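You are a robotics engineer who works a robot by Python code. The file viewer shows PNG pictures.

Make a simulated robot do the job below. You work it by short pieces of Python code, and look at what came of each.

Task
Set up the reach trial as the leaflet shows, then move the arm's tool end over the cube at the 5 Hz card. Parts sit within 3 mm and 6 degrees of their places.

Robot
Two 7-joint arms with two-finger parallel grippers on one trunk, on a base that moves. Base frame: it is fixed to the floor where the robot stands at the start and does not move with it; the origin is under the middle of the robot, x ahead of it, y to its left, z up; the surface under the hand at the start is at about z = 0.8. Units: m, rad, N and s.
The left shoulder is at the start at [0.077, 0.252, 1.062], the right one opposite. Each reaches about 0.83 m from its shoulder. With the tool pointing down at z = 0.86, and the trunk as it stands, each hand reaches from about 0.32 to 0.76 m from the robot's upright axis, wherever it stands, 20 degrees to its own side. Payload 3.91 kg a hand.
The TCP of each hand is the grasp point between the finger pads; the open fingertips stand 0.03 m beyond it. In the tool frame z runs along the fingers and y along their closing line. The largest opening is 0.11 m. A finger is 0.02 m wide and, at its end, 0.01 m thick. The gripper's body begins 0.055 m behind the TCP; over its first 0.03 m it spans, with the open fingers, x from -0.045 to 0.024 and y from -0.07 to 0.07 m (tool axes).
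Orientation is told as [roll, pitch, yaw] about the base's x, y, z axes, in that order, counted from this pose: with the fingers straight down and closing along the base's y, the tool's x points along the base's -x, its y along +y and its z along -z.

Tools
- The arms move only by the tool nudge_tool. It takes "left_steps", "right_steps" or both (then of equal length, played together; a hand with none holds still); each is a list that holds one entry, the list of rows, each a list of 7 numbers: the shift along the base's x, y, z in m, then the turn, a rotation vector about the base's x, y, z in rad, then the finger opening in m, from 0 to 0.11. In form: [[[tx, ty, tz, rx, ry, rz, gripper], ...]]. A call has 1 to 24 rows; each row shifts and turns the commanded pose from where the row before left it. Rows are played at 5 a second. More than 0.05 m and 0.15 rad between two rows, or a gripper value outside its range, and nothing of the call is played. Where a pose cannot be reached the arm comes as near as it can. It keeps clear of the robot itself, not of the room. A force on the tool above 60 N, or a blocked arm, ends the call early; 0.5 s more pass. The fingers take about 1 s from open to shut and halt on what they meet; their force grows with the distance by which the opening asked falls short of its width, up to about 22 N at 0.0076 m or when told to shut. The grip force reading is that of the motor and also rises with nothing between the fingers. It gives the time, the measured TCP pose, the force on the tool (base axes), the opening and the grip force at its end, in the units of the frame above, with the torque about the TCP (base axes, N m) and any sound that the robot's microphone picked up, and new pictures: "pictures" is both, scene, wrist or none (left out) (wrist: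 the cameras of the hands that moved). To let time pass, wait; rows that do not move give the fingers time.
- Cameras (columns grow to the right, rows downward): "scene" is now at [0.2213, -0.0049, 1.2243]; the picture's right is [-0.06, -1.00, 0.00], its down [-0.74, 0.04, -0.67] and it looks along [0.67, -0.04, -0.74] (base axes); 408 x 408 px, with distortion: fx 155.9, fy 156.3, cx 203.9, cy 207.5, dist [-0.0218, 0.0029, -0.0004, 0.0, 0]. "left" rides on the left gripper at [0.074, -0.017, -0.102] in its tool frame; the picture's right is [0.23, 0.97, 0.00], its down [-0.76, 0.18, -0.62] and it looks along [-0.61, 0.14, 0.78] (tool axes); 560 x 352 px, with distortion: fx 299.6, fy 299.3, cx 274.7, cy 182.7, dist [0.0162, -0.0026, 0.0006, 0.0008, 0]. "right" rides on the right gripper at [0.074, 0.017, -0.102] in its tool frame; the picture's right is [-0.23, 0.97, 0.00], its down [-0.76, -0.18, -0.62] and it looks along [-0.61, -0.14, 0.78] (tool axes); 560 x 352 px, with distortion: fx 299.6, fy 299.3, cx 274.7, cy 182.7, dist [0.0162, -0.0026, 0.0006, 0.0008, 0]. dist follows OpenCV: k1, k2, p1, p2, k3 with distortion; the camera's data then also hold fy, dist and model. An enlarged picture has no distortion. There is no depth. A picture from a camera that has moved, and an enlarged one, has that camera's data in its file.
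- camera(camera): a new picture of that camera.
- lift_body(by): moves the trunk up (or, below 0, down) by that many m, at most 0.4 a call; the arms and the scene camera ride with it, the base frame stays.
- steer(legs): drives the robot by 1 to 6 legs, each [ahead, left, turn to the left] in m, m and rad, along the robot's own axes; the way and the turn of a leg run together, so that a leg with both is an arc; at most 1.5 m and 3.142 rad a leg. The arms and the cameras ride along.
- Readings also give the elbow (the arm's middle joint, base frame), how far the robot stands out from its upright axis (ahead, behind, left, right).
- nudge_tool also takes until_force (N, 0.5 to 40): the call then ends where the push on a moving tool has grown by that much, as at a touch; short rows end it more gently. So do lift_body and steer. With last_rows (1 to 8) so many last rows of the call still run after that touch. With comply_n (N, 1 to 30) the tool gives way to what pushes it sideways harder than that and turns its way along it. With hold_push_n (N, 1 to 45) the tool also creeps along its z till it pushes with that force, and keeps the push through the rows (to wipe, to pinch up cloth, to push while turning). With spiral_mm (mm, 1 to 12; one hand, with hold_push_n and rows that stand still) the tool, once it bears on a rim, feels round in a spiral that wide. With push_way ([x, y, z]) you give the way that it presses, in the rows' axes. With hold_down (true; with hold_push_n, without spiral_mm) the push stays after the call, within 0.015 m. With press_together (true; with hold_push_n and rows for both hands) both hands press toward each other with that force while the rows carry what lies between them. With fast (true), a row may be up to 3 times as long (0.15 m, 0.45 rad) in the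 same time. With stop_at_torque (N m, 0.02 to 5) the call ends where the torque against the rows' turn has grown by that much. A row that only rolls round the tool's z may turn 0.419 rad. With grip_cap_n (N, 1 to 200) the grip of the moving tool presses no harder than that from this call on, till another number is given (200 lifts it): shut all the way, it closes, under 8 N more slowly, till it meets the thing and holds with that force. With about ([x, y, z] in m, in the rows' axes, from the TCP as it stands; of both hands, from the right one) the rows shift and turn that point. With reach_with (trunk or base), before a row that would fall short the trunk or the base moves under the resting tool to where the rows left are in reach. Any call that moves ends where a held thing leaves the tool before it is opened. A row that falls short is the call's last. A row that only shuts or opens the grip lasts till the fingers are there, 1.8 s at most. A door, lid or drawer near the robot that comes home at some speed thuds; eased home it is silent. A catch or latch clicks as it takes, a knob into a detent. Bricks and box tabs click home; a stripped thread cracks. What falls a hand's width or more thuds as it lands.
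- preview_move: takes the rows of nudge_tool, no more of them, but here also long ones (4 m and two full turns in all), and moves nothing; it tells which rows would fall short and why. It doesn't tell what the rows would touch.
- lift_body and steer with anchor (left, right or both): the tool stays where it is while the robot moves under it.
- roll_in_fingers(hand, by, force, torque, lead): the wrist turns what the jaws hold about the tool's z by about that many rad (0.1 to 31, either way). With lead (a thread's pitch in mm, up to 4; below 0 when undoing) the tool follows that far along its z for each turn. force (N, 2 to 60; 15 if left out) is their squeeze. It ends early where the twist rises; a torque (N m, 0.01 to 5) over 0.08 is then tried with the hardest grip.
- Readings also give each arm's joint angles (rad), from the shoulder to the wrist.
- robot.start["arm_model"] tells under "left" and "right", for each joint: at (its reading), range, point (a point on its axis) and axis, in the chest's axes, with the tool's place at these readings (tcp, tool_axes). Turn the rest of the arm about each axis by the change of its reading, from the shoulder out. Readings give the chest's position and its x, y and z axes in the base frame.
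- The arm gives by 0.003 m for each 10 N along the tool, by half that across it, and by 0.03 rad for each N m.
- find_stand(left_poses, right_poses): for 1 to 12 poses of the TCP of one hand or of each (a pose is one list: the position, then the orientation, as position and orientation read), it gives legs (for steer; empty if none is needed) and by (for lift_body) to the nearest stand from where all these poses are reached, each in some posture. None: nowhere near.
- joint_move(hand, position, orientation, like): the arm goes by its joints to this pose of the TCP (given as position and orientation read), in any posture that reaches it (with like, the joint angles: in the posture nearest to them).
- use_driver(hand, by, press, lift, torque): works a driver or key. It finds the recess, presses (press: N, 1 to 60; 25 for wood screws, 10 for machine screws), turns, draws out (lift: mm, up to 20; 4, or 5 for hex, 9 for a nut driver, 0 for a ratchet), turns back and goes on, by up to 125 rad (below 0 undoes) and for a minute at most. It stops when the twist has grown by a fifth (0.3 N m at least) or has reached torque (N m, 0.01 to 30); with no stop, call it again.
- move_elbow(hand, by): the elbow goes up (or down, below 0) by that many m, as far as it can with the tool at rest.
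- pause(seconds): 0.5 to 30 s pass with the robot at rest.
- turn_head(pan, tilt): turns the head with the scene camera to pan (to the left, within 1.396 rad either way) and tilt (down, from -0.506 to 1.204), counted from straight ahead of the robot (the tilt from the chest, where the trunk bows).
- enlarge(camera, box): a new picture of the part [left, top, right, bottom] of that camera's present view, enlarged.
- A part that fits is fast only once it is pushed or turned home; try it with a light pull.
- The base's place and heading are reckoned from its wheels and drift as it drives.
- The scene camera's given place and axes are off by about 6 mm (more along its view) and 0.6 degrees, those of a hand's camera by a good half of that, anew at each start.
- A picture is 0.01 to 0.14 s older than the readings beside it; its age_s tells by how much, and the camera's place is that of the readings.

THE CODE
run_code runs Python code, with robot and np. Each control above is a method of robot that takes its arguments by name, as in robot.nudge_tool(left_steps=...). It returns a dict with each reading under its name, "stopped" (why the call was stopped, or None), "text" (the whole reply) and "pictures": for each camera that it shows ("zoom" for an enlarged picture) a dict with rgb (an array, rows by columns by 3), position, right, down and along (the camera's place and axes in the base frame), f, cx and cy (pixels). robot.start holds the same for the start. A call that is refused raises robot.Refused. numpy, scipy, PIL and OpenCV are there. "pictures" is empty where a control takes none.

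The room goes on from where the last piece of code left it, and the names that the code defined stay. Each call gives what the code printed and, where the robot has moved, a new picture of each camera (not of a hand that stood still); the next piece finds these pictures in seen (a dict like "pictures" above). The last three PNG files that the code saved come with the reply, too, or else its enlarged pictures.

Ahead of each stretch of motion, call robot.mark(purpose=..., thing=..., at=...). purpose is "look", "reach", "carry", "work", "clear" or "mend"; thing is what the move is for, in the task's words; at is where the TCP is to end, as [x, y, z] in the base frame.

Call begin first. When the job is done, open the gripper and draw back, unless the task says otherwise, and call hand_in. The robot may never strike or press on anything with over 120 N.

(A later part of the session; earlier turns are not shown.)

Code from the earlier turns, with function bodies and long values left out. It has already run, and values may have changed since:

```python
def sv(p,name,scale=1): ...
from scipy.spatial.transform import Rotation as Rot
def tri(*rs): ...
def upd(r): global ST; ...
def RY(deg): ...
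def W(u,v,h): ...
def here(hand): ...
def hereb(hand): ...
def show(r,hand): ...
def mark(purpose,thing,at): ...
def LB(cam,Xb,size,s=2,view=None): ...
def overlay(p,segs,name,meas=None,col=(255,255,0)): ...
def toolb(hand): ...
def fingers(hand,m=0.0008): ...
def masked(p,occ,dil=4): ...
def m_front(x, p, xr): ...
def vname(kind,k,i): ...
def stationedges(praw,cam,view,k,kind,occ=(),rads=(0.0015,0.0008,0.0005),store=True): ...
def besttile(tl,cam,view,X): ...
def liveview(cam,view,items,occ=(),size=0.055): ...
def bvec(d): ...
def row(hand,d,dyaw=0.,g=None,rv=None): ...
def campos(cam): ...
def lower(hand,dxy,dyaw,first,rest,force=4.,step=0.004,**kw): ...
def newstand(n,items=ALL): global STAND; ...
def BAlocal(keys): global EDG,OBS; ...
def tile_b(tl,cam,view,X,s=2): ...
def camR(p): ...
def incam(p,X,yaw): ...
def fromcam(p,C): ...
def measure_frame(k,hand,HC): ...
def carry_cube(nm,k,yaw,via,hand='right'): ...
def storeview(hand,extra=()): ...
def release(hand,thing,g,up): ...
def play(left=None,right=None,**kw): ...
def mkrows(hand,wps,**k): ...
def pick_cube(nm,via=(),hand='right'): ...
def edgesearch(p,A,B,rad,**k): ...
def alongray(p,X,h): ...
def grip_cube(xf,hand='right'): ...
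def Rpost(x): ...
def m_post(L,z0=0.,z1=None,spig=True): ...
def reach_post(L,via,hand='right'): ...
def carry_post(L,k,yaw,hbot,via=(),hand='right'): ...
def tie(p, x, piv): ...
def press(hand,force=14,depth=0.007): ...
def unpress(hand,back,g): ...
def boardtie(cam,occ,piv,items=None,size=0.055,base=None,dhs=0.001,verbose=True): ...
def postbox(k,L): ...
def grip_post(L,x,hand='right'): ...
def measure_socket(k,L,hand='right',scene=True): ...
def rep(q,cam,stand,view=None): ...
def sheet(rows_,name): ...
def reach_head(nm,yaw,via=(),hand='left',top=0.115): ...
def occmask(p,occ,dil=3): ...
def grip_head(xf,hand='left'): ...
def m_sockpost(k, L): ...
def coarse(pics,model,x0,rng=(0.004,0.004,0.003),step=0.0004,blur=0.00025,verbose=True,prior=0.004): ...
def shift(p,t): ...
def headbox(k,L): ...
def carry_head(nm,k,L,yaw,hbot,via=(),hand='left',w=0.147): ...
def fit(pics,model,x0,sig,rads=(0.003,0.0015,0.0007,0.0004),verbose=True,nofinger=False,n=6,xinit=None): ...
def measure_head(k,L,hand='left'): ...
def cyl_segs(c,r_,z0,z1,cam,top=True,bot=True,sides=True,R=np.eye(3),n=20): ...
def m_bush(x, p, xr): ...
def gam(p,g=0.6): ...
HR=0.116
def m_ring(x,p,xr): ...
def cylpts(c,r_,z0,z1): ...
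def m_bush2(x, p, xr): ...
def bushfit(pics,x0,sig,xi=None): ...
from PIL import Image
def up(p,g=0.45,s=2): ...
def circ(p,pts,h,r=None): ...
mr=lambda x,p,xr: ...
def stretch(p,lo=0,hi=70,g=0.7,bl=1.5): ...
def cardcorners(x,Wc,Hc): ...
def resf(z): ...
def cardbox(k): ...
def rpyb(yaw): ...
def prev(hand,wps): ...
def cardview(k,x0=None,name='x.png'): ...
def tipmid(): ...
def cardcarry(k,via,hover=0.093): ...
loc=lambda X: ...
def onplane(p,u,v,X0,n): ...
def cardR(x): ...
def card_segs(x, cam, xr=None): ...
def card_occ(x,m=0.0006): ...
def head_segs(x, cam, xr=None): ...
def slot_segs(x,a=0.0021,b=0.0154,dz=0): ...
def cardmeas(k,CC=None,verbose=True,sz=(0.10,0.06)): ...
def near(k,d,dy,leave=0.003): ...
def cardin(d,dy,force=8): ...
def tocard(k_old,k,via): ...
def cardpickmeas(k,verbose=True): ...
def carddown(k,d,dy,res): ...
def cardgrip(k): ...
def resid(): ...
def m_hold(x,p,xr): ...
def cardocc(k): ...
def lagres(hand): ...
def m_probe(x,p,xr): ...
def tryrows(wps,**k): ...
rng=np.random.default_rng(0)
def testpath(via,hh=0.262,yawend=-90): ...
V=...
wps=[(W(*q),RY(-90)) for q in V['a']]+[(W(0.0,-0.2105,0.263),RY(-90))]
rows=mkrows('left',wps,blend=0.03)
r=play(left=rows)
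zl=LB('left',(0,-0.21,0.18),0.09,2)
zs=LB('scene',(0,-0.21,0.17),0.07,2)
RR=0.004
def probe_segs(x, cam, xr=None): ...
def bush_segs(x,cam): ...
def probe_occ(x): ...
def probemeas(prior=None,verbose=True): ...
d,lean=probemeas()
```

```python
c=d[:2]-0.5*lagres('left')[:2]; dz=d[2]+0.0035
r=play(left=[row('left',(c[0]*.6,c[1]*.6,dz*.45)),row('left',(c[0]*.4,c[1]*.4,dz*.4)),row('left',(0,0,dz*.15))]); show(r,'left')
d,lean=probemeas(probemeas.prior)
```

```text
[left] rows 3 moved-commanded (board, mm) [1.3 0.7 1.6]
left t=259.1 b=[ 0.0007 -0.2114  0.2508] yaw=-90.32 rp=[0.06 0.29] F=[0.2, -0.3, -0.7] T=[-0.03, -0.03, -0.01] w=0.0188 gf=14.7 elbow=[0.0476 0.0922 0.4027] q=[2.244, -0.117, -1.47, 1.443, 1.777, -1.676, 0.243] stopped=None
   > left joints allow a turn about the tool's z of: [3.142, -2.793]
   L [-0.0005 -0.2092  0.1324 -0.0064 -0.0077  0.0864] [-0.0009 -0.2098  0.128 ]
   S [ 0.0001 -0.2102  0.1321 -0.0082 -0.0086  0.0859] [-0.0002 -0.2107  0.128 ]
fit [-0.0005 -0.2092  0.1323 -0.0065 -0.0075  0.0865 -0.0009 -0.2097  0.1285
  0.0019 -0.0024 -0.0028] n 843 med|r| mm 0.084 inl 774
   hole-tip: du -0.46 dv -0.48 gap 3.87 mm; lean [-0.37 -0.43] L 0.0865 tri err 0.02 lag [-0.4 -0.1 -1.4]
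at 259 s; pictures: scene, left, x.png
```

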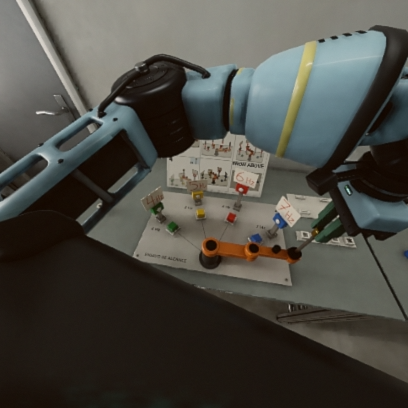

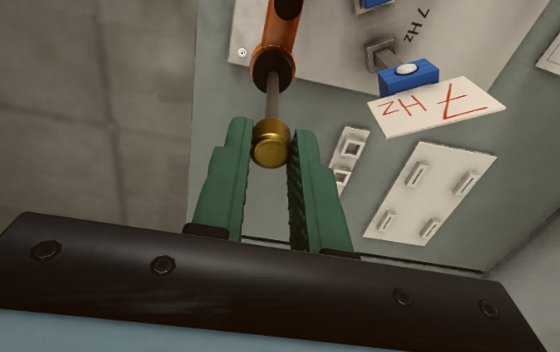

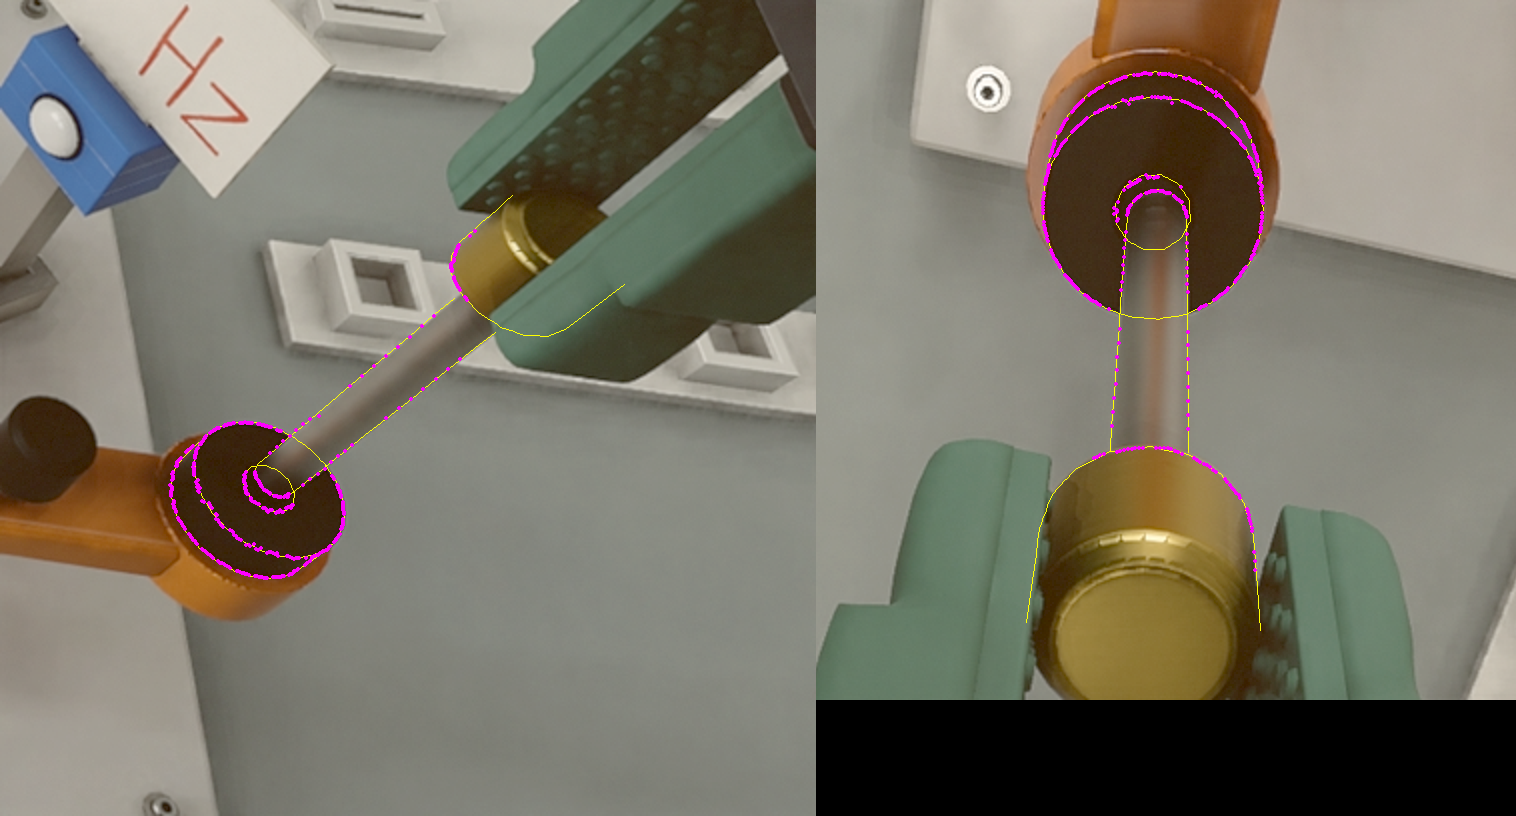

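```python
p=hereb('left')[0]; c0=campos('left')
rows=[row('left',(-0.0003,-0.00045,-0.0005)),row('left',(0,0,-0.002)),row('left',(0,0,-0.0025))]+[row('left',(0.00003,0.000036,-0.005))]*18
r=play(left=rows,until_force=6); show(r,'left'); print(np.round((campos('left')-c0)*1e3,1), np.round((hereb('left')[0]-p)*1e3,1))
zl=LB('left',(0,-0.21,0.135),0.05,2); zs=LB('scene',(0,-0.21,0.11),0.06,2)
sheet([[Image.fromarray(gam(zs,0.55)['rgb']),Image.fromarray(gam(zl,0.55)['rgb']).crop((200,0,900,700))]],'x.png')
```

```text
[left] rows 21 moved-commanded (board, mm) [-1.3  1.   6.7]
left t=264.0 b=[-0.0004 -0.2102  0.1625] yaw=-90.20 rp=[0.06 0.29] F=[-0.4, -0.2, 0.0] T=[0.01, 0.02, 0.0] w=0.0188 gf=14.8 elbow=[0.0536 0.0919 0.3582] q=[2.121, -0.108, -1.59, 1.506, 1.662, -1.552, 0.272] stopped=stopped in row 21 (left hand): the force on the tool changed by as much as was asked; the commanded pose now lies on the row's line, as far along as the tool got
   > left joints allow a turn about the tool's z of: [3.142, -2.793]
   > heard: snap, pop
   > stopped in row 21 (left hand): the force on the tool changed by as much as was asked; the commanded pose now lies on the row's line, as far along as the tool got
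[ -0.5   1.4 -87.8] [ -1.1   1.2 -88.3]
at 264 s; pictures: scene, left, x.png
```

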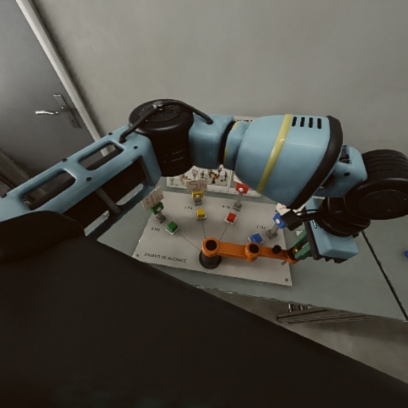

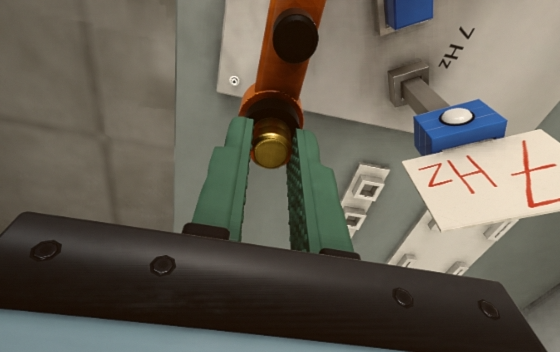

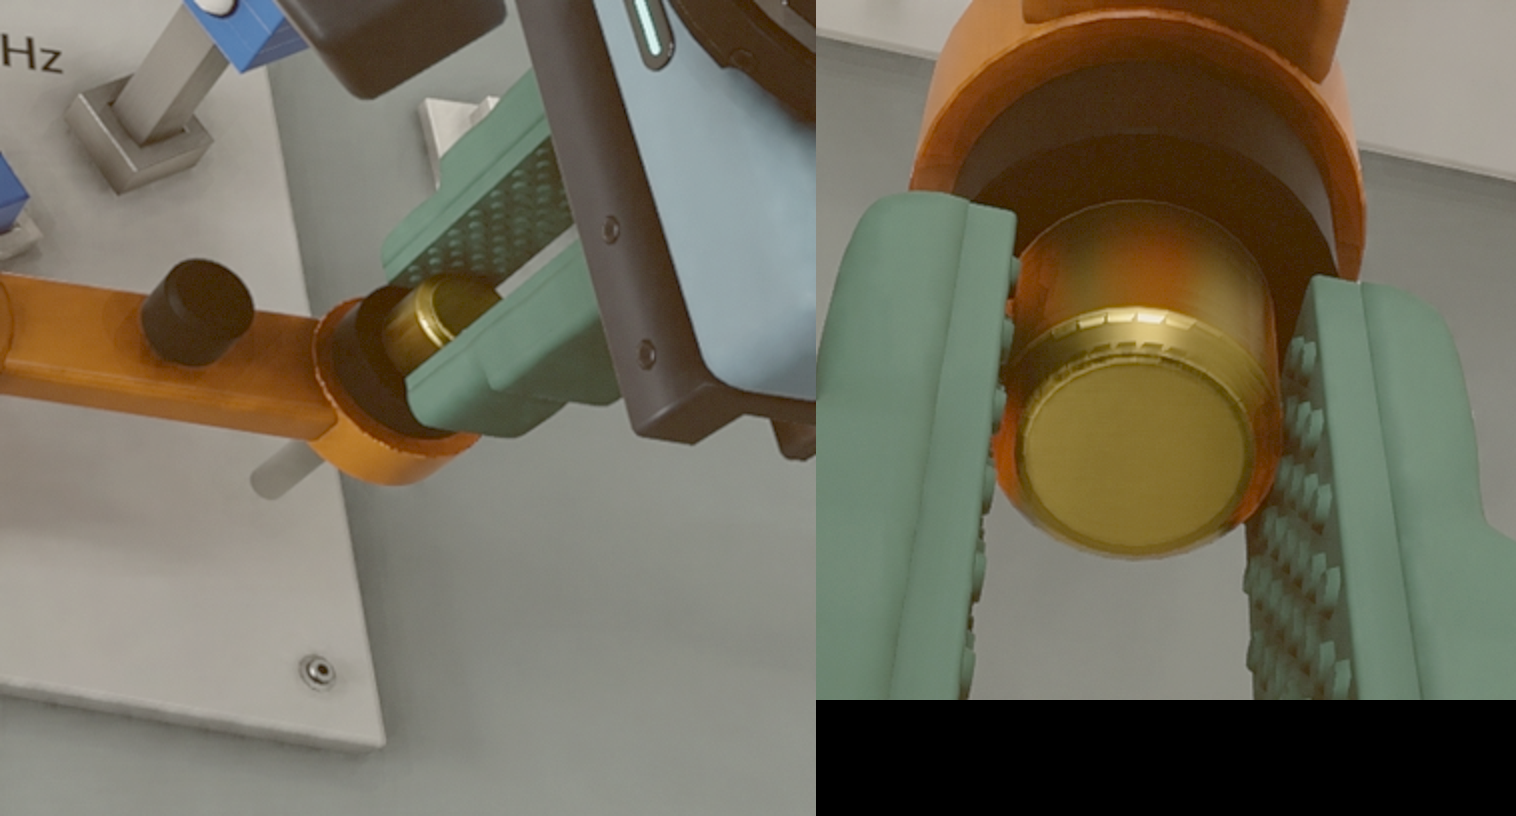

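```python
def stackmeas(c=(-0.0005,-0.210),kb=0.130,cams=('left','scene'),withf=True):
    ims=[]
    for cam in cams:
        p=gam(LB(cam,(c[0],c[1],0.125),0.05 if cam!='scene' else 0.04,2),0.5); fo=fingers('left') if withf else []
        k0=np.r_[c,kb]
        pr=masked(p,fo+[cylpts(np.r_[c,0.128],0.0158,-0.0115,0.0005),cylpts(k0,0.011,0,0.019)])
        x0=coarse([pr],mr,[*c,HR,0.0178],rng=(0.004,0.004,0),verbose=False)
        xr=fit([pr],mr,x0,[0.01,0.01,1e-6,1e-4],rads=(0.0008,0.0005,0.0004),verbose=False); m=list(fit.meas[0])
        pb=masked(p,fo+[cylpts(np.r_[xr[:2],kb],0.0108,-0.0005,0.019)]); mb=lambda x,p,xr:cyl_segs(x[:3],0.015,-0.012,0,p['position'],n=24)
        xb=fit([pb],mb,np.r_[xr[:2],0.128],[1e-6,1e-6,0.01],rads=(0.0015,0.0006,0.0004),verbose=False); m+=list(fit.meas[0])
        pk=masked(p,fo); mk=lambda x,p,xr:cyl_segs(x[:3],0.010,0,0.016,p['position'],top=False,n=24)+cyl_segs(x[:3],0.008,0,0.018,p['position'],bot=False,sides=False,n=16)
        xk=coarse([pk],mk,np.r_[xr[:2],kb],rng=(0,0,0.004),step=0.0002,verbose=False)
        xk=fit([pk],mk,xk,[2e-4,2e-4,0.01],rads=(0.0006,0.0004),verbose=False); m+=list(fit.meas[0])
        print(cam,'ring',np.round(xr[:2],4),'bush top',round(xb[2],4),'knob bottom',np.round(xk,4),'gap mm',round((xk[2]-xb[2])*1e3,2))
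        im=overlay(p,mr(xr,p,None)+mb(xb,p,None)+mk(xk,p,None),None,m); ims.append(im.crop((200,0,900,700)) if im.width>900 else im)
    sheet([sorted(ims,key=lambda i:-i.height)],'x.png')
stackmeas()
print(lagres('left'))
```

```text
left ring [-0.0015 -0.2091] bush top 0.1294 knob bottom [-0.0014 -0.2088  0.1302] gap mm 0.8
scene ring [-0.0011 -0.211 ] bush top 0.1293 knob bottom [-0.0009 -0.2109  0.1296] gap mm 0.34
[ 0.0006 -0.0008  0.    ]
at 264 s; pictures: x.png
```

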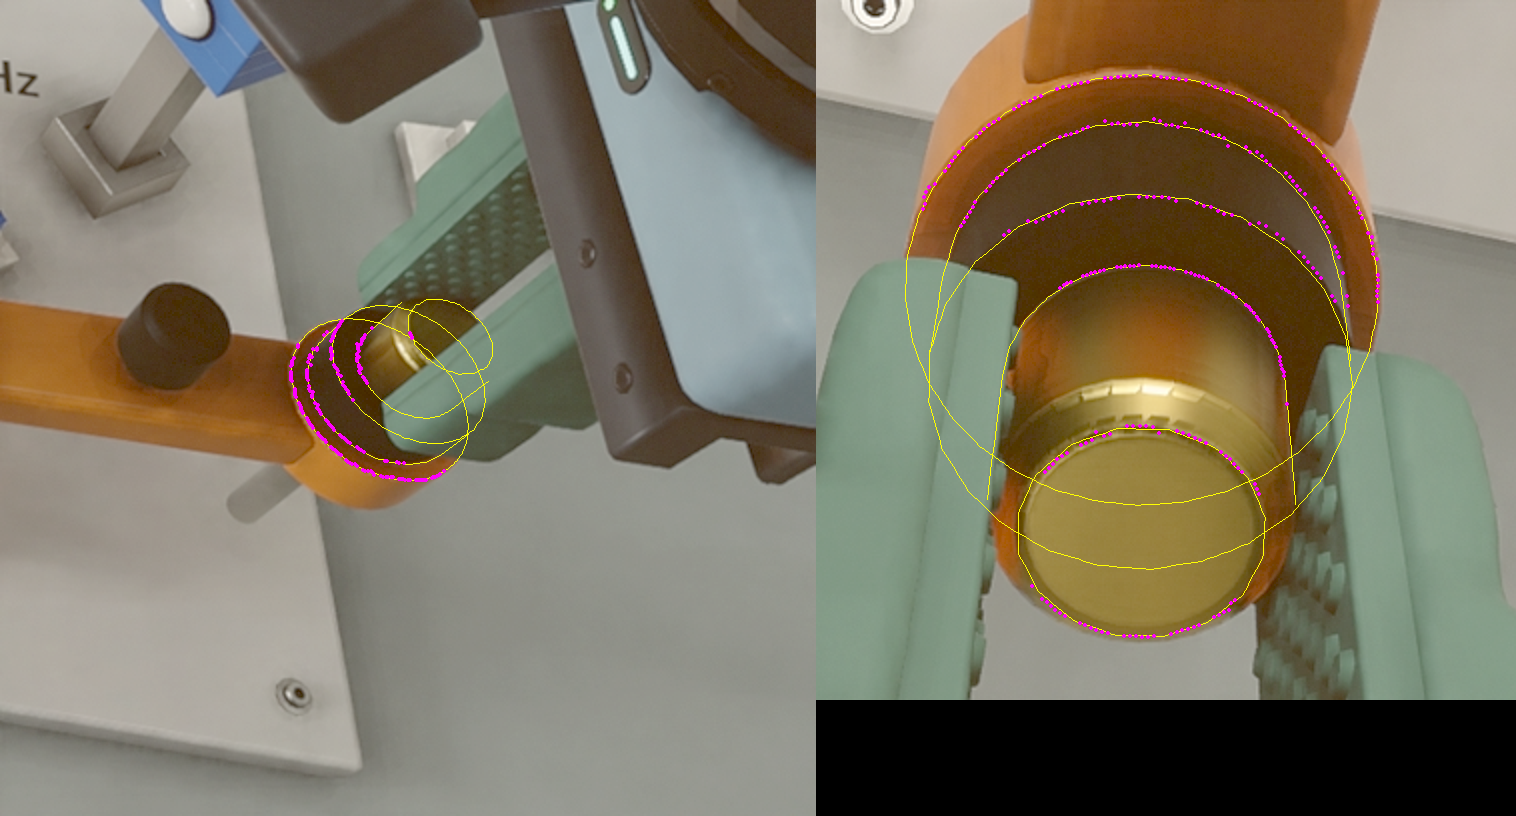

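```python
p=hereb('left')[0]; c0=campos('left')
mark('work','probe',W(p[0],p[1],p[2]-0.002))
r=play(left=[row('left',(0,0,-0.0015)),row('left',(0,0,-0.0015)),row('left',(0,0,-0.001)),row('left',(0,0,0)),row('left',(0,0,0))]); show(r,'left'); print(np.round((campos('left')-c0)*1e3,1), np.round((hereb('left')[0]-p)*1e3,1))
print([l for l in r['text'].split('\n') if 'heard' in l or 'mean' in l])
stackmeas(kb=0.1285)
```

```text
[left] rows 5 moved-commanded (board, mm) [-0.9 -0.4  3. ]
left t=265.0 b=[-0.0013 -0.2105  0.1615] yaw=-90.32 rp=[0.06 0.17] F=[0.2, 1.6, 7.9] T=[0.05, 0.01, 0.01] w=0.0188 gf=14.9 elbow=[0.0575 0.0932 0.3581] q=[2.117, -0.108, -1.592, 1.508, 1.66, -1.55, 0.272] stopped=None
   > left joints allow a turn about the tool's z of: [3.142, -2.793]
[ 0.2 -0.7 -2.2] [-0.9 -0.4 -1. ]
['left_mean force: [0.28, 0.95, 7.05]', 'right_mean force: [0.29, -0.09, 0.11]']
left ring [-0.0016 -0.2095] bush top 0.128 knob bottom [-0.0014 -0.2093  0.1284] gap mm 0.4
scene ring [-0.0013 -0.2111] bush top 0.128 knob bottom [-0.0011 -0.2109  0.1282] gap mm 0.25
at 265 s; pictures: scene, x.png
```

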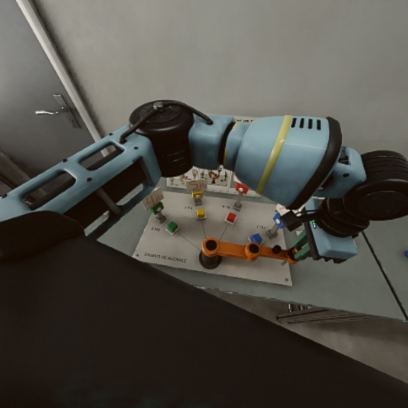

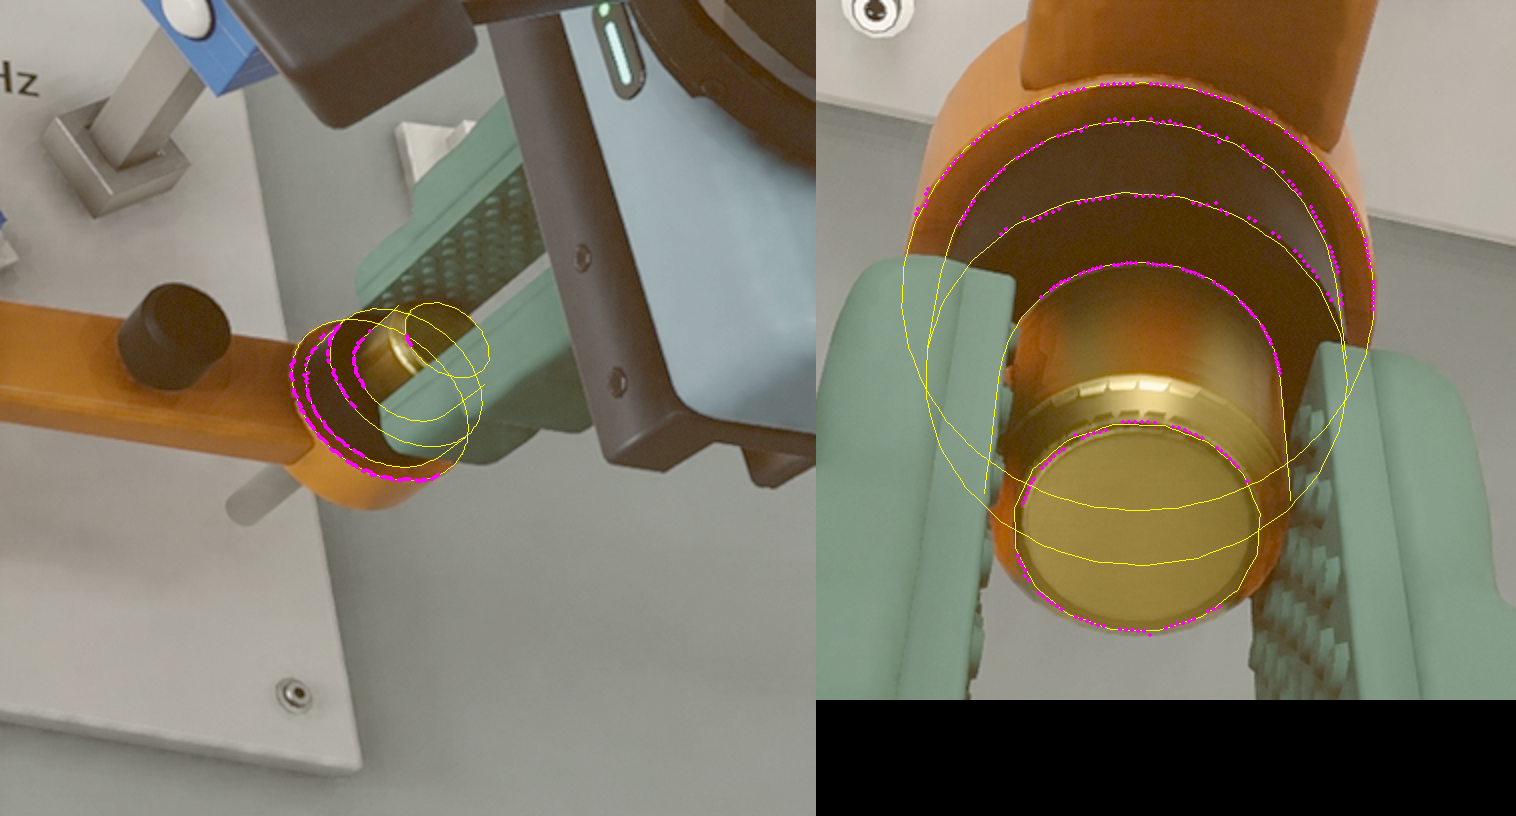

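```python
p=hereb('left')[0]; c0=campos('left')
r=play(left=[row('left',(0,0,-0.001)),row('left',(0,0,-0.0012)),row('left',(0,0,0)),row('left',(0,0,0))]); show(r,'left'); print(np.round((campos('left')-c0)*1e3,1), np.round((hereb('left')[0]-p)*1e3,1))
print([l for l in r['text'].split('\n') if 'heard' in l or 'mean' in l])
stackmeas(kb=0.1285)
```

```text
[left] rows 4 moved-commanded (board, mm) [0.4 0.  2.2]
left t=265.9 b=[-0.0009 -0.2105  0.1615] yaw=-90.20 rp=[0.06 0.17] F=[-0.5, 1.4, 10.4] T=[0.02, 0.04, 0.02] w=0.0188 gf=14.3 elbow=[0.0575 0.0932 0.3581] q=[2.117, -0.108, -1.59, 1.506, 1.658, -1.548, 0.272] stopped=None
   > left joints allow a turn about the tool's z of: [3.142, -2.793]
[ 0.4  0.1 -0.1] [0.4 0.  0. ]
['left_mean force: [-0.56, 1.12, 11.01]', 'right_mean force: [-0.23, -0.44, 0.26]']
left ring [-0.0013 -0.2095] bush top 0.1282 knob bottom [-0.001  -0.2093  0.1284] gap mm 0.18
scene ring [-0.0009 -0.211 ] bush top 0.1281 knob bottom [-0.0007 -0.2108  0.1283] gap mm 0.19
at 266 s; pictures: scene, x.png
```

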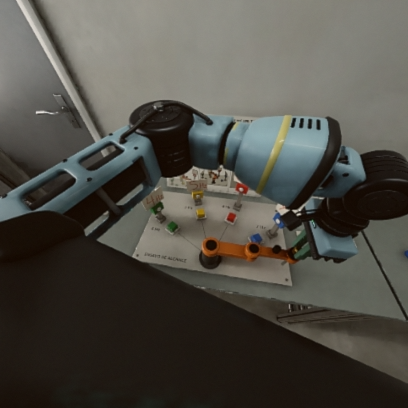

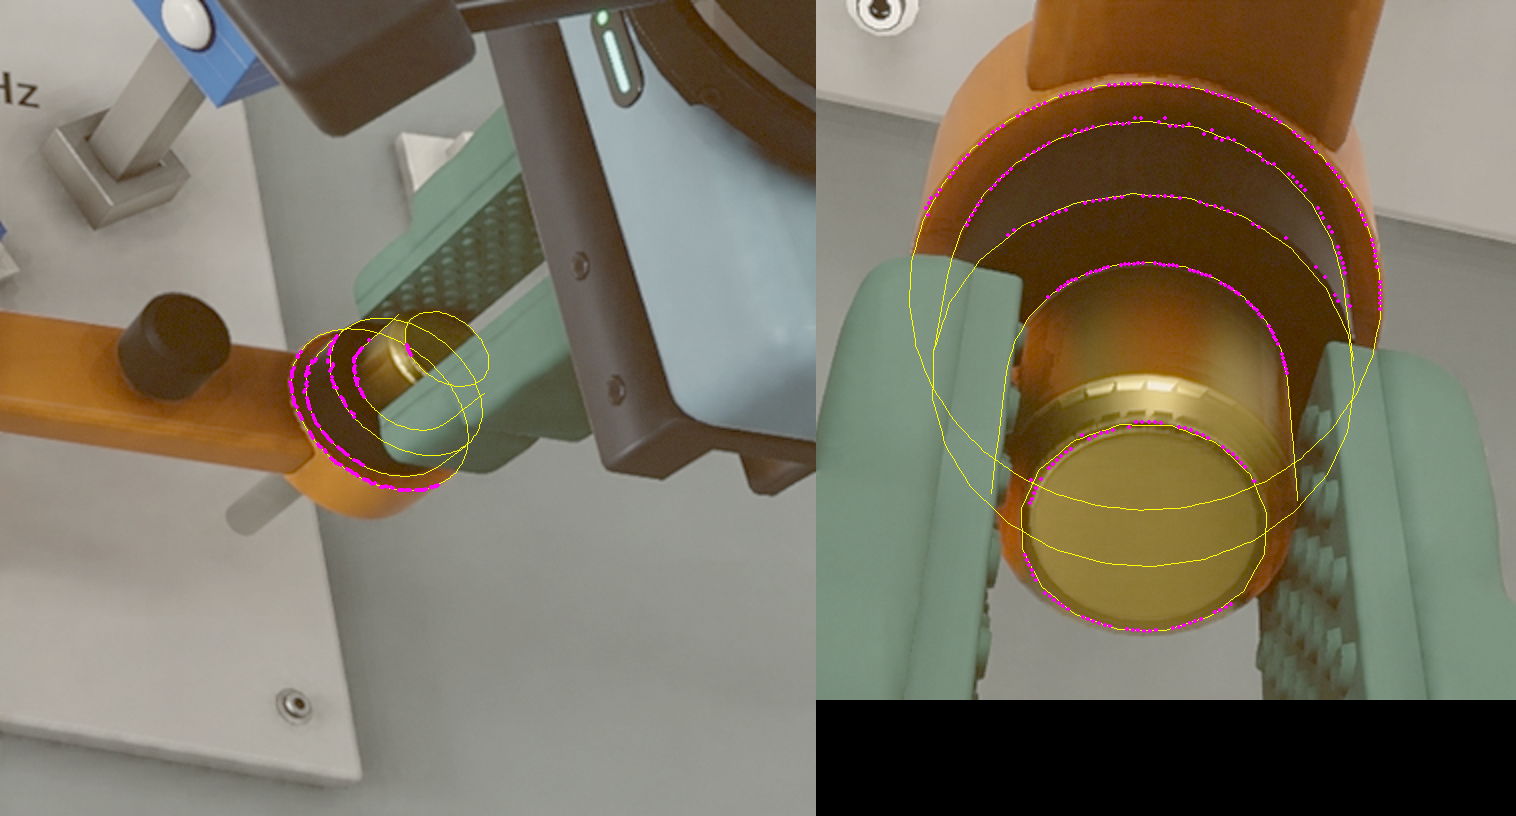

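```python
p=hereb('left')[0]; c0=campos('left')
r=play(left=[row('left',(0,0,0.0025)),row('left',(0,0,0.002)),row('left',(0,0,0.0014)),row('left',(0,0,0)),row('left',(0,0,0))]); show(r,'left'); print(np.round((campos('left')-c0)*1e3,1), np.round((hereb('left')[0]-p)*1e3,1))
print([l for l in r['text'].split('\n') if 'heard' in l or 'mean' in l])
stackmeas(kb=0.129)
```

```text
[left] rows 5 moved-commanded (board, mm) [-0.7  0.3 -5.9]
left t=267.0 b=[-0.0016 -0.2102  0.1615] yaw=-90.32 rp=[0.17 0.  ] F=[-0.8, -2.3, 0.2] T=[-0.09, 0.05, -0.01] w=0.0188 gf=14.5 elbow=[0.0516 0.0933 0.3549] q=[2.117, -0.105, -1.588, 1.515, 1.658, -1.548, 0.276] stopped=None
   > left joints allow a turn about the tool's z of: [3.142, -2.793]
[-0.7  0.9  0. ] [-0.7  0.3  0. ]
['left_mean force: [-0.68, -2.4, -0.1]', 'right_mean force: [0.02, 0.44, -0.02]']
left ring [-0.0017 -0.2089] bush top 0.1274 knob bottom [-0.0015 -0.2086  0.1281] gap mm 0.7
scene ring [-0.0017 -0.2111] bush top 0.1277 knob bottom [-0.0015 -0.2109  0.1278] gap mm 0.14
at 267 s; pictures: scene, x.png
```

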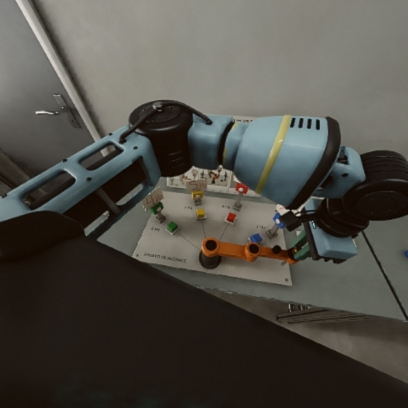

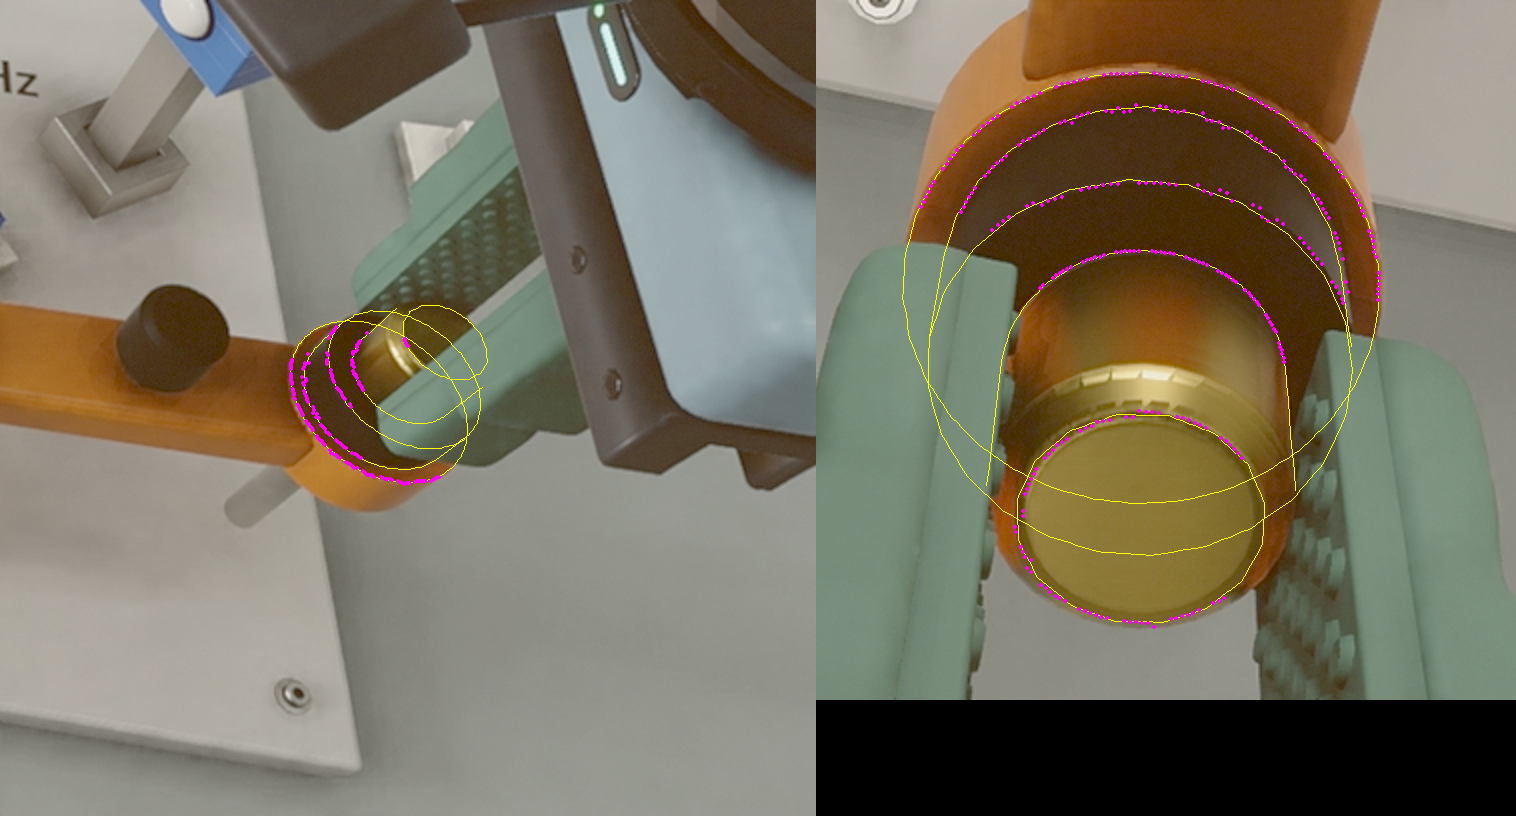

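```python
p=hereb('left')[0]; c0=campos('left')
r=play(left=[row('left',(0,-0.0003,0.001)),row('left',(0,0,0.001)),row('left',(0,0,0)),row('left',(0,0,0))]); show(r,'left'); print(np.round((campos('left')-c0)*1e3,1), np.round((hereb('left')[0]-p)*1e3,1))
print([l for l in r['text'].split('\n') if 'heard' in l or 'mean' in l])
stackmeas(kb=0.129)
```

```text
[left] rows 4 moved-commanded (board, mm) [ 1.   0.8 -0.5]
left t=267.9 b=[-0.0006 -0.2097  0.163 ] yaw=-90.32 rp=[0.   0.17] F=[-0.6, 0.7, -1.0] T=[0.0, -0.02, 0.0] w=0.0188 gf=15.0 elbow=[0.0552 0.0923 0.357 ] q=[2.119, -0.108, -1.587, 1.51, 1.662, -1.553, 0.276] stopped=None
   > left joints allow a turn about the tool's z of: [3.142, -2.793]
[-1.1 -0.5  2.6] [1.  0.5 1.5]
['left_mean force: [0.01, -0.44, -0.34]', 'right_mean force: [-0.37, -0.42, 0.38]']
left ring [-0.0028 -0.2091] bush top 0.1291 knob bottom [-0.0026 -0.2088  0.1303] gap mm 1.18
scene ring [-0.0017 -0.2111] bush top 0.1298 knob bottom [-0.0015 -0.2109  0.1298] gap mm -0.05
at 268 s; pictures: scene, x.png
```

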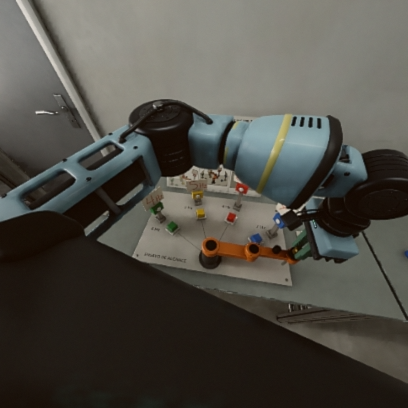

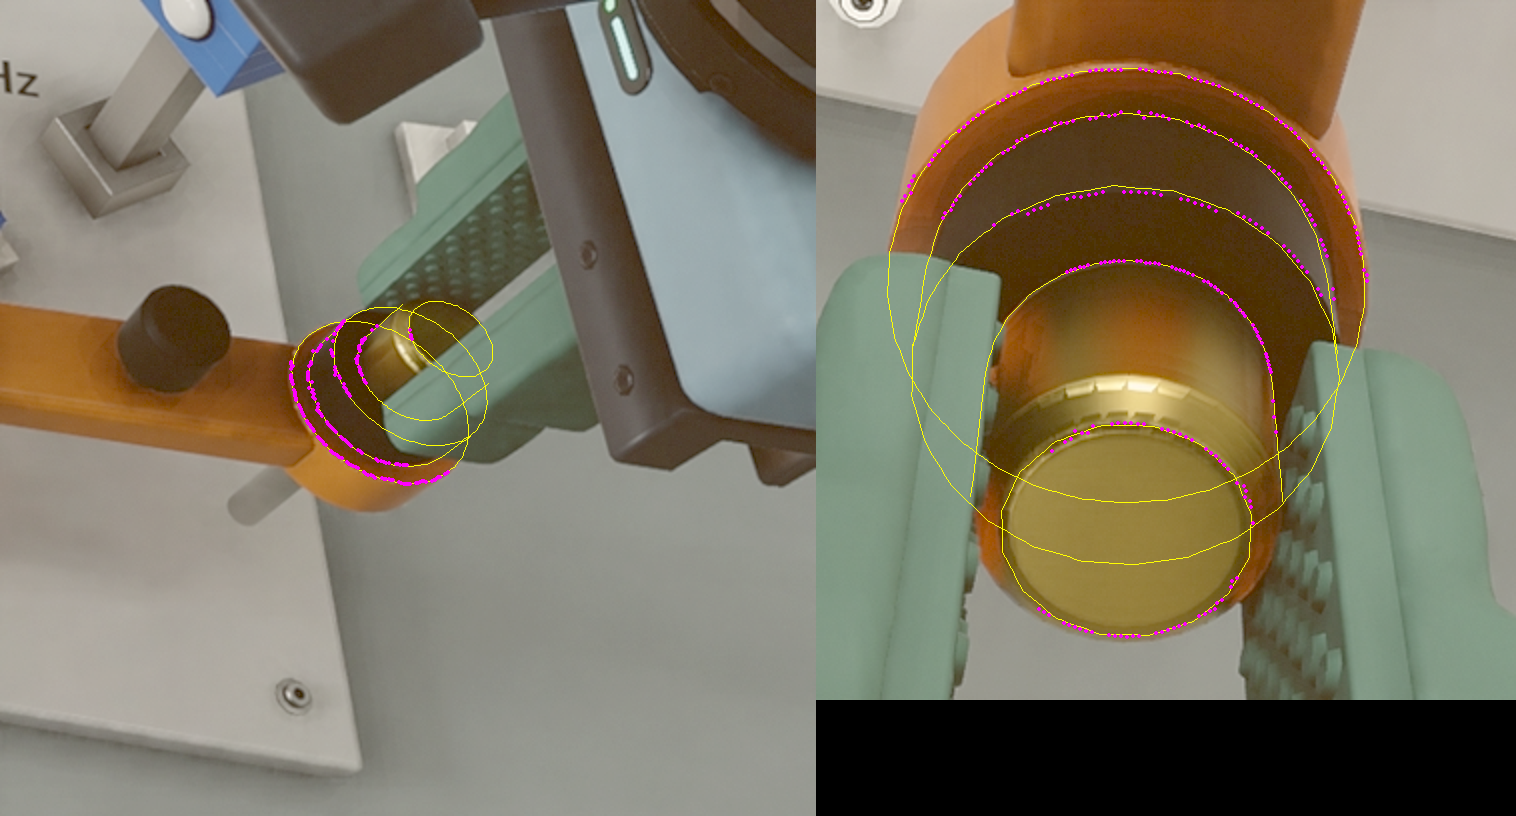

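```python
p=hereb('left')[0]; c0=campos('left'); HSEAT=0.1613
mark('mend','black bush',W(p[0],p[1],HSEAT))
r=play(left=[row('left',(0,0,0.004)),row('left',(0,0,0.006)),row('left',(0,0,0.005)),row('left',(0,0,0.002))]); show(r,'left'); print(np.round((campos('left')-c0)*1e3,1), np.round((hereb('left')[0]-p)*1e3,1))
print([l for l in r['text'].split('\n') if 'heard' in l or 'mean' in l], lagres('left'))
zl=gam(LB('left',(0,-0.21,0.135),0.05,2),0.5); zs=gam(LB('scene',(0,-0.21,0.125),0.04,2),0.5)
sheet([[Image.fromarray(zs['rgb']),Image.fromarray(zl['rgb']).crop((200,0,900,700))]],'x.png')
```

```text
[left] rows 4 moved-commanded (board, mm) [-0.3 -1.9 -0.3]
left t=269.0 b=[-0.0009 -0.2116  0.1797] yaw=-90.32 rp=[0.06 0.17] F=[-0.3, 0.4, -0.3] T=[0.02, 0.0, 0.01] w=0.0188 gf=14.5 elbow=[0.0527 0.0915 0.3649] q=[2.142, -0.11, -1.559, 1.501, 1.681, -1.581, 0.271] stopped=None
   > left joints allow a turn about the tool's z of: [3.142, -2.793]
[ 1.3 -0.9 17.5] [-0.3 -1.9 16.7]
[] [0.0004 0.0004 0.0009]
at 269 s; pictures: scene, left, x.png
```

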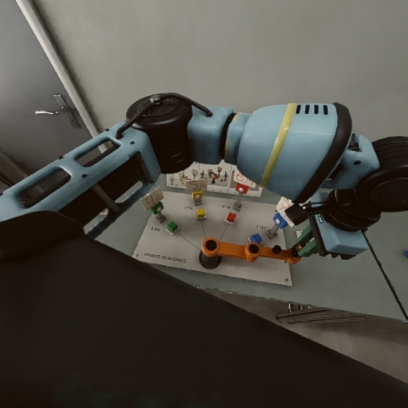

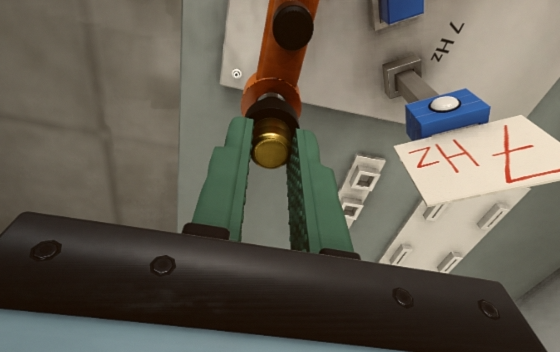

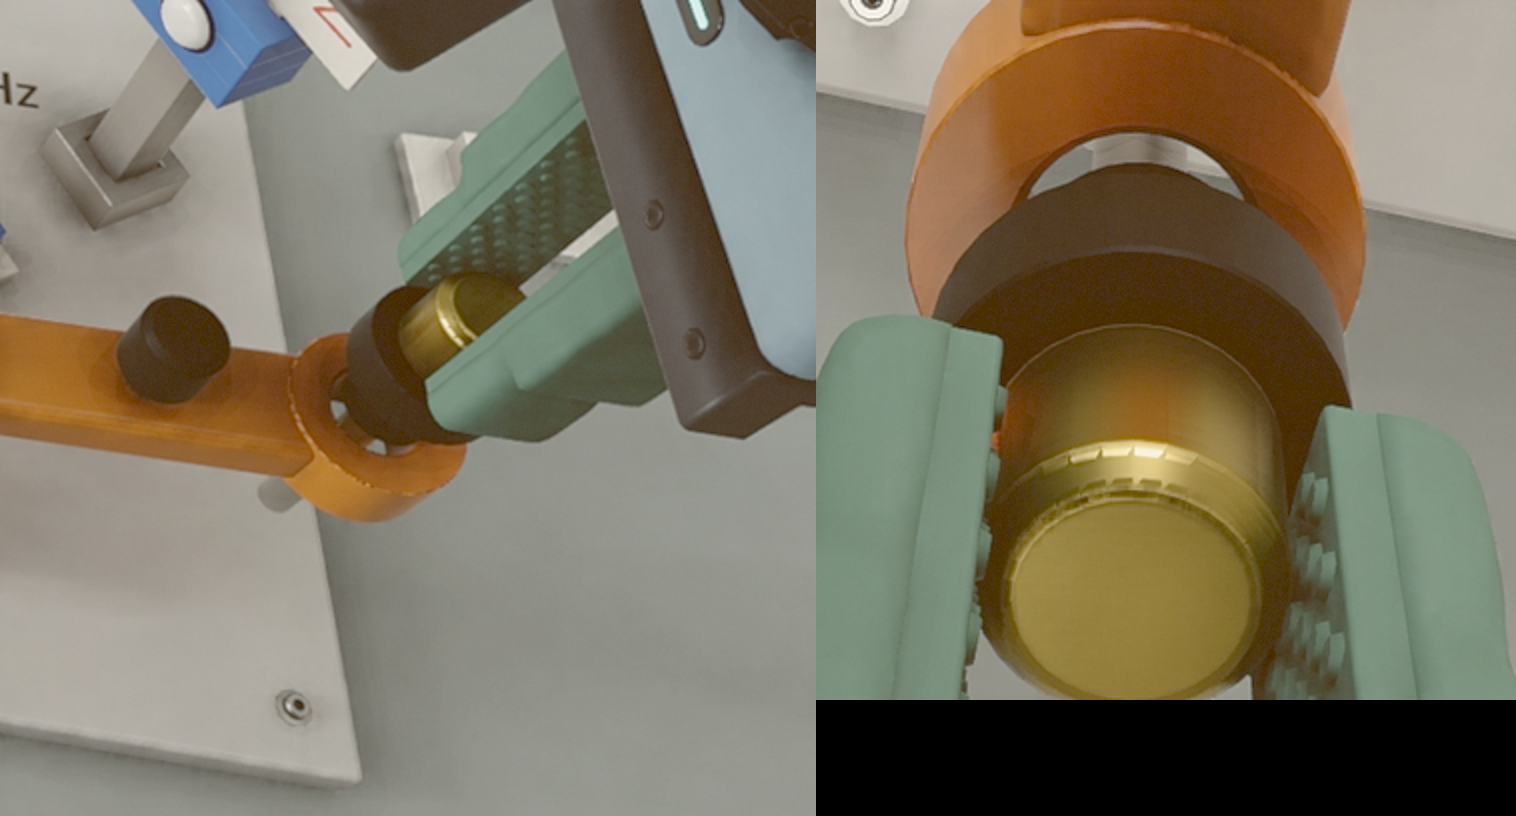

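```python
fo=fingers('left'); o={}
def asm_segs(x,cam): 
    c=np.array(x[:3]); return cyl_segs(c,0.015,-0.012,0,cam,top=False,n=24)+cyl_segs(c,0.015,0,0,cam,top=False,sides=False,n=24)+cyl_segs(c,0.010,0.0003,0.0163,cam,top=False,n=20)
ma=lambda x,p,xr:asm_segs(x,p['position'])
def ringsegs(x,cam): return cyl_segs(x[:3],0.0178,0,0,cam,bot=False,sides=False,n=32)
mg=lambda x,p,xr:ringsegs(x,p['position'])
for nm,p in(('L',zl),('S',zs)):
    pa=masked(p,fo); xa=coarse([pa],ma,[-0.001,-0.210,0.147],rng=(0.004,0.004,0),verbose=False)
    xa=fit([pa],ma,xa,[.004,.004,.001],rads=(0.0008,0.0005,0.0004),verbose=False)
    pr=masked(p,fo+[cylpts(xa,0.0157,-0.0125,0.0005),cylpts(xa,0.0095,-0.027,0)]); xr=coarse([pr],mg,[-0.001,-0.210,HR],rng=(0.004,0.004,0),verbose=False)
    xr=fit([pr],mg,xr,[.004,.004,1e-5],rads=(0.0008,0.0005,0.0004),verbose=False); o[nm]=(pa,pr,xa,xr); print(nm,np.round(xa,4),np.round(xr,4))
t=o['S'][3]-o['L'][3]; un=lambda v:v/np.linalg.norm(v)
X,e=tri((zl['position'],un(o['L'][2]-zl['position'])),(zs['position']-t,un(o['S'][2]-zs['position'])))
print('bush top',np.round(X,4),'ring-bush mm',np.round((o['L'][3]-X)*1e3,2),np.round(e[0]*1e3,2))
ims=[overlay(p,asm_segs(X+tt,p['position'])+ringsegs(o['L'][3]+tt,p['position']),None) for p,tt in((zs,t),(zl,0*t))]
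sheet([[ims[0],ims[1].crop((200,0,900,700))]],'x.png')
```

```text
L [-0.0014 -0.2096  0.1481] [-0.0018 -0.2093  0.116 ]
S [-0.0008 -0.2114  0.1467] [-0.0014 -0.211   0.116 ]
bush top [-0.0012 -0.21    0.1467] ring-bush mm [ -0.61   0.77 -30.71] 0.3
at 269 s; pictures: x.png
```

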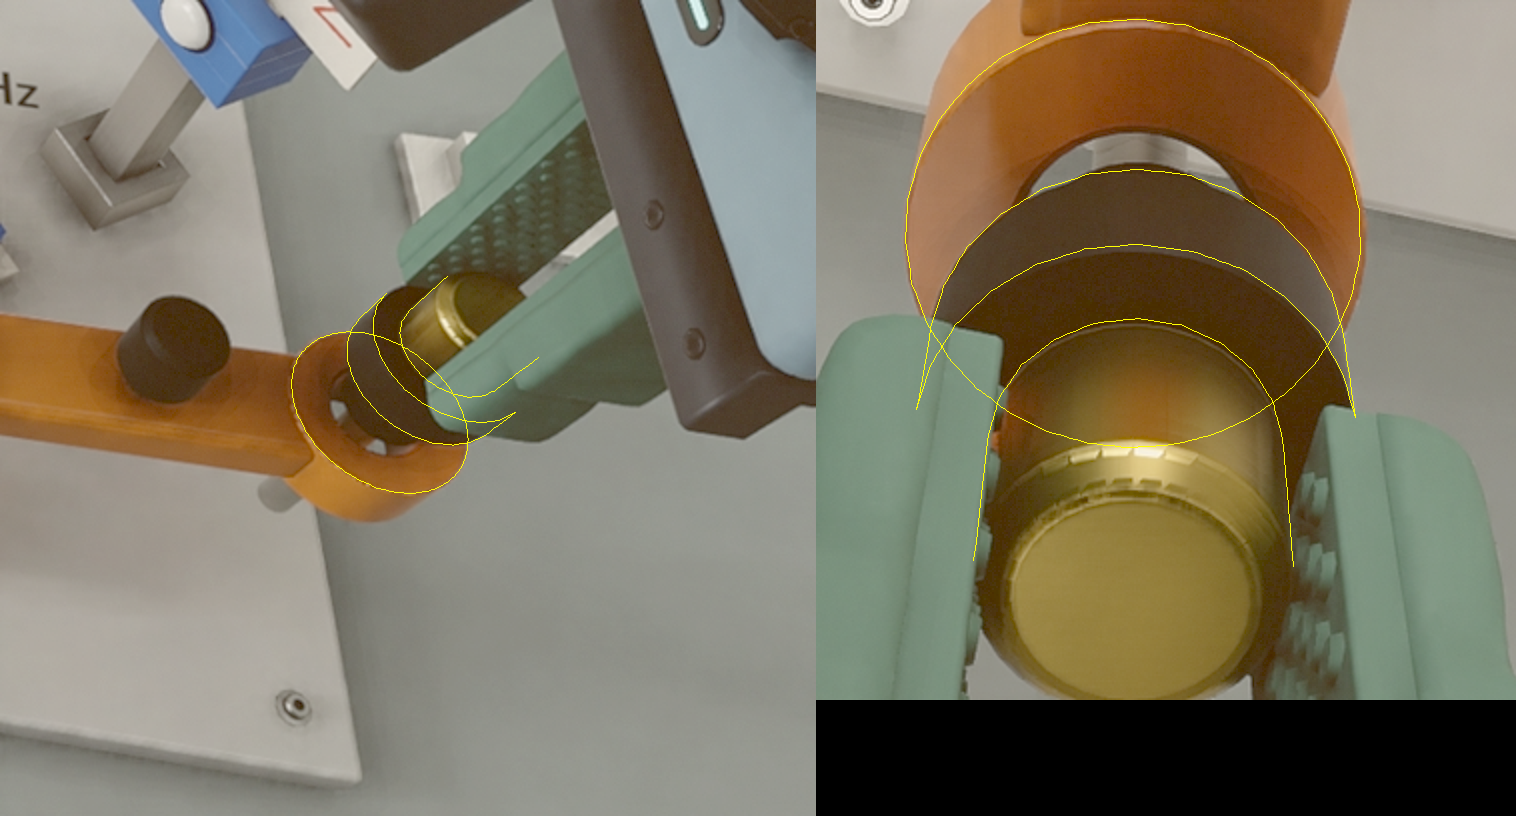

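```python
p=hereb('left')[0]; c0=campos('left')
r=play(left=[row('left',(-0.0004,0.0,-0.002)),row('left',(0,0,-0.003)),row('left',(0,0,-0.003)),row('left',(0,0,-0.004))],until_force=5); show(r,'left'); print(np.round((campos('left')-c0)*1e3,1), np.round((hereb('left')[0]-p)*1e3,1), lagres('left'))
zl=gam(LB('left',(0,-0.21,0.13),0.05,2),0.5); zs=gam(LB('scene',(0,-0.21,0.125),0.04,2),0.5); fo=fingers('left')
hh=hereb('left')[0][2]-HSEAT+0.128; ims=[]
for nm,p in(('S',zs),('L',zl)):
    pr=masked(p,fo+[cylpts([-0.0015,-0.2100,hh],0.0165,-0.0125,0.0005)]); xr=coarse([pr],mg,[-0.001,-0.210,HR],rng=(0.003,0.003,0),verbose=False)
    xr=fit([pr],mg,xr,[.004,.004,1e-5],rads=(0.0008,0.0005,0.0004),verbose=False)
    pa=masked(p,fo); xa=coarse([pa],ma,[*xr[:2],hh],rng=(0,0,0.003),step=0.0002,verbose=False)
    xa=fit([pa],ma,xa,[1e-5,1e-5,.003],rads=(0.0008,0.0005,0.0004),verbose=False); print(nm,np.round(xr,4),np.round(xa,4))
    ims.append(overlay(p,asm_segs(xa,p['position'])+ringsegs(xr,p['position']),None))
sheet([[ims[0],ims[1].crop((200,0,900,700))]],'x.png')
```

```text
[left] rows 4 moved-commanded (board, mm) [ 0.8  0.4 -0.2]
left t=270.2 b=[-0.0005 -0.2111  0.1675] yaw=-90.32 rp=[0.   0.17] F=[-0.4, 0.2, 0.0] T=[-0.01, -0.02, -0.03] w=0.0188 gf=15.1 elbow=[0.0525 0.0921 0.3539] q=[2.121, -0.11, -1.574, 1.504, 1.662, -1.566, 0.272] stopped=None
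   > left joints allow a turn about the tool's z of: [3.142, -2.793]
[ -0.3  -0.9 -12.8] [  0.4   0.4 -12.2] [-0.0003 -0.      0.0008]
S [-0.0012 -0.211   0.116 ] [-0.0012 -0.211   0.135 ]
L [-0.0015 -0.2101  0.116 ] [-0.0016 -0.2101  0.1359]
at 270 s; pictures: scene, left, x.png
```

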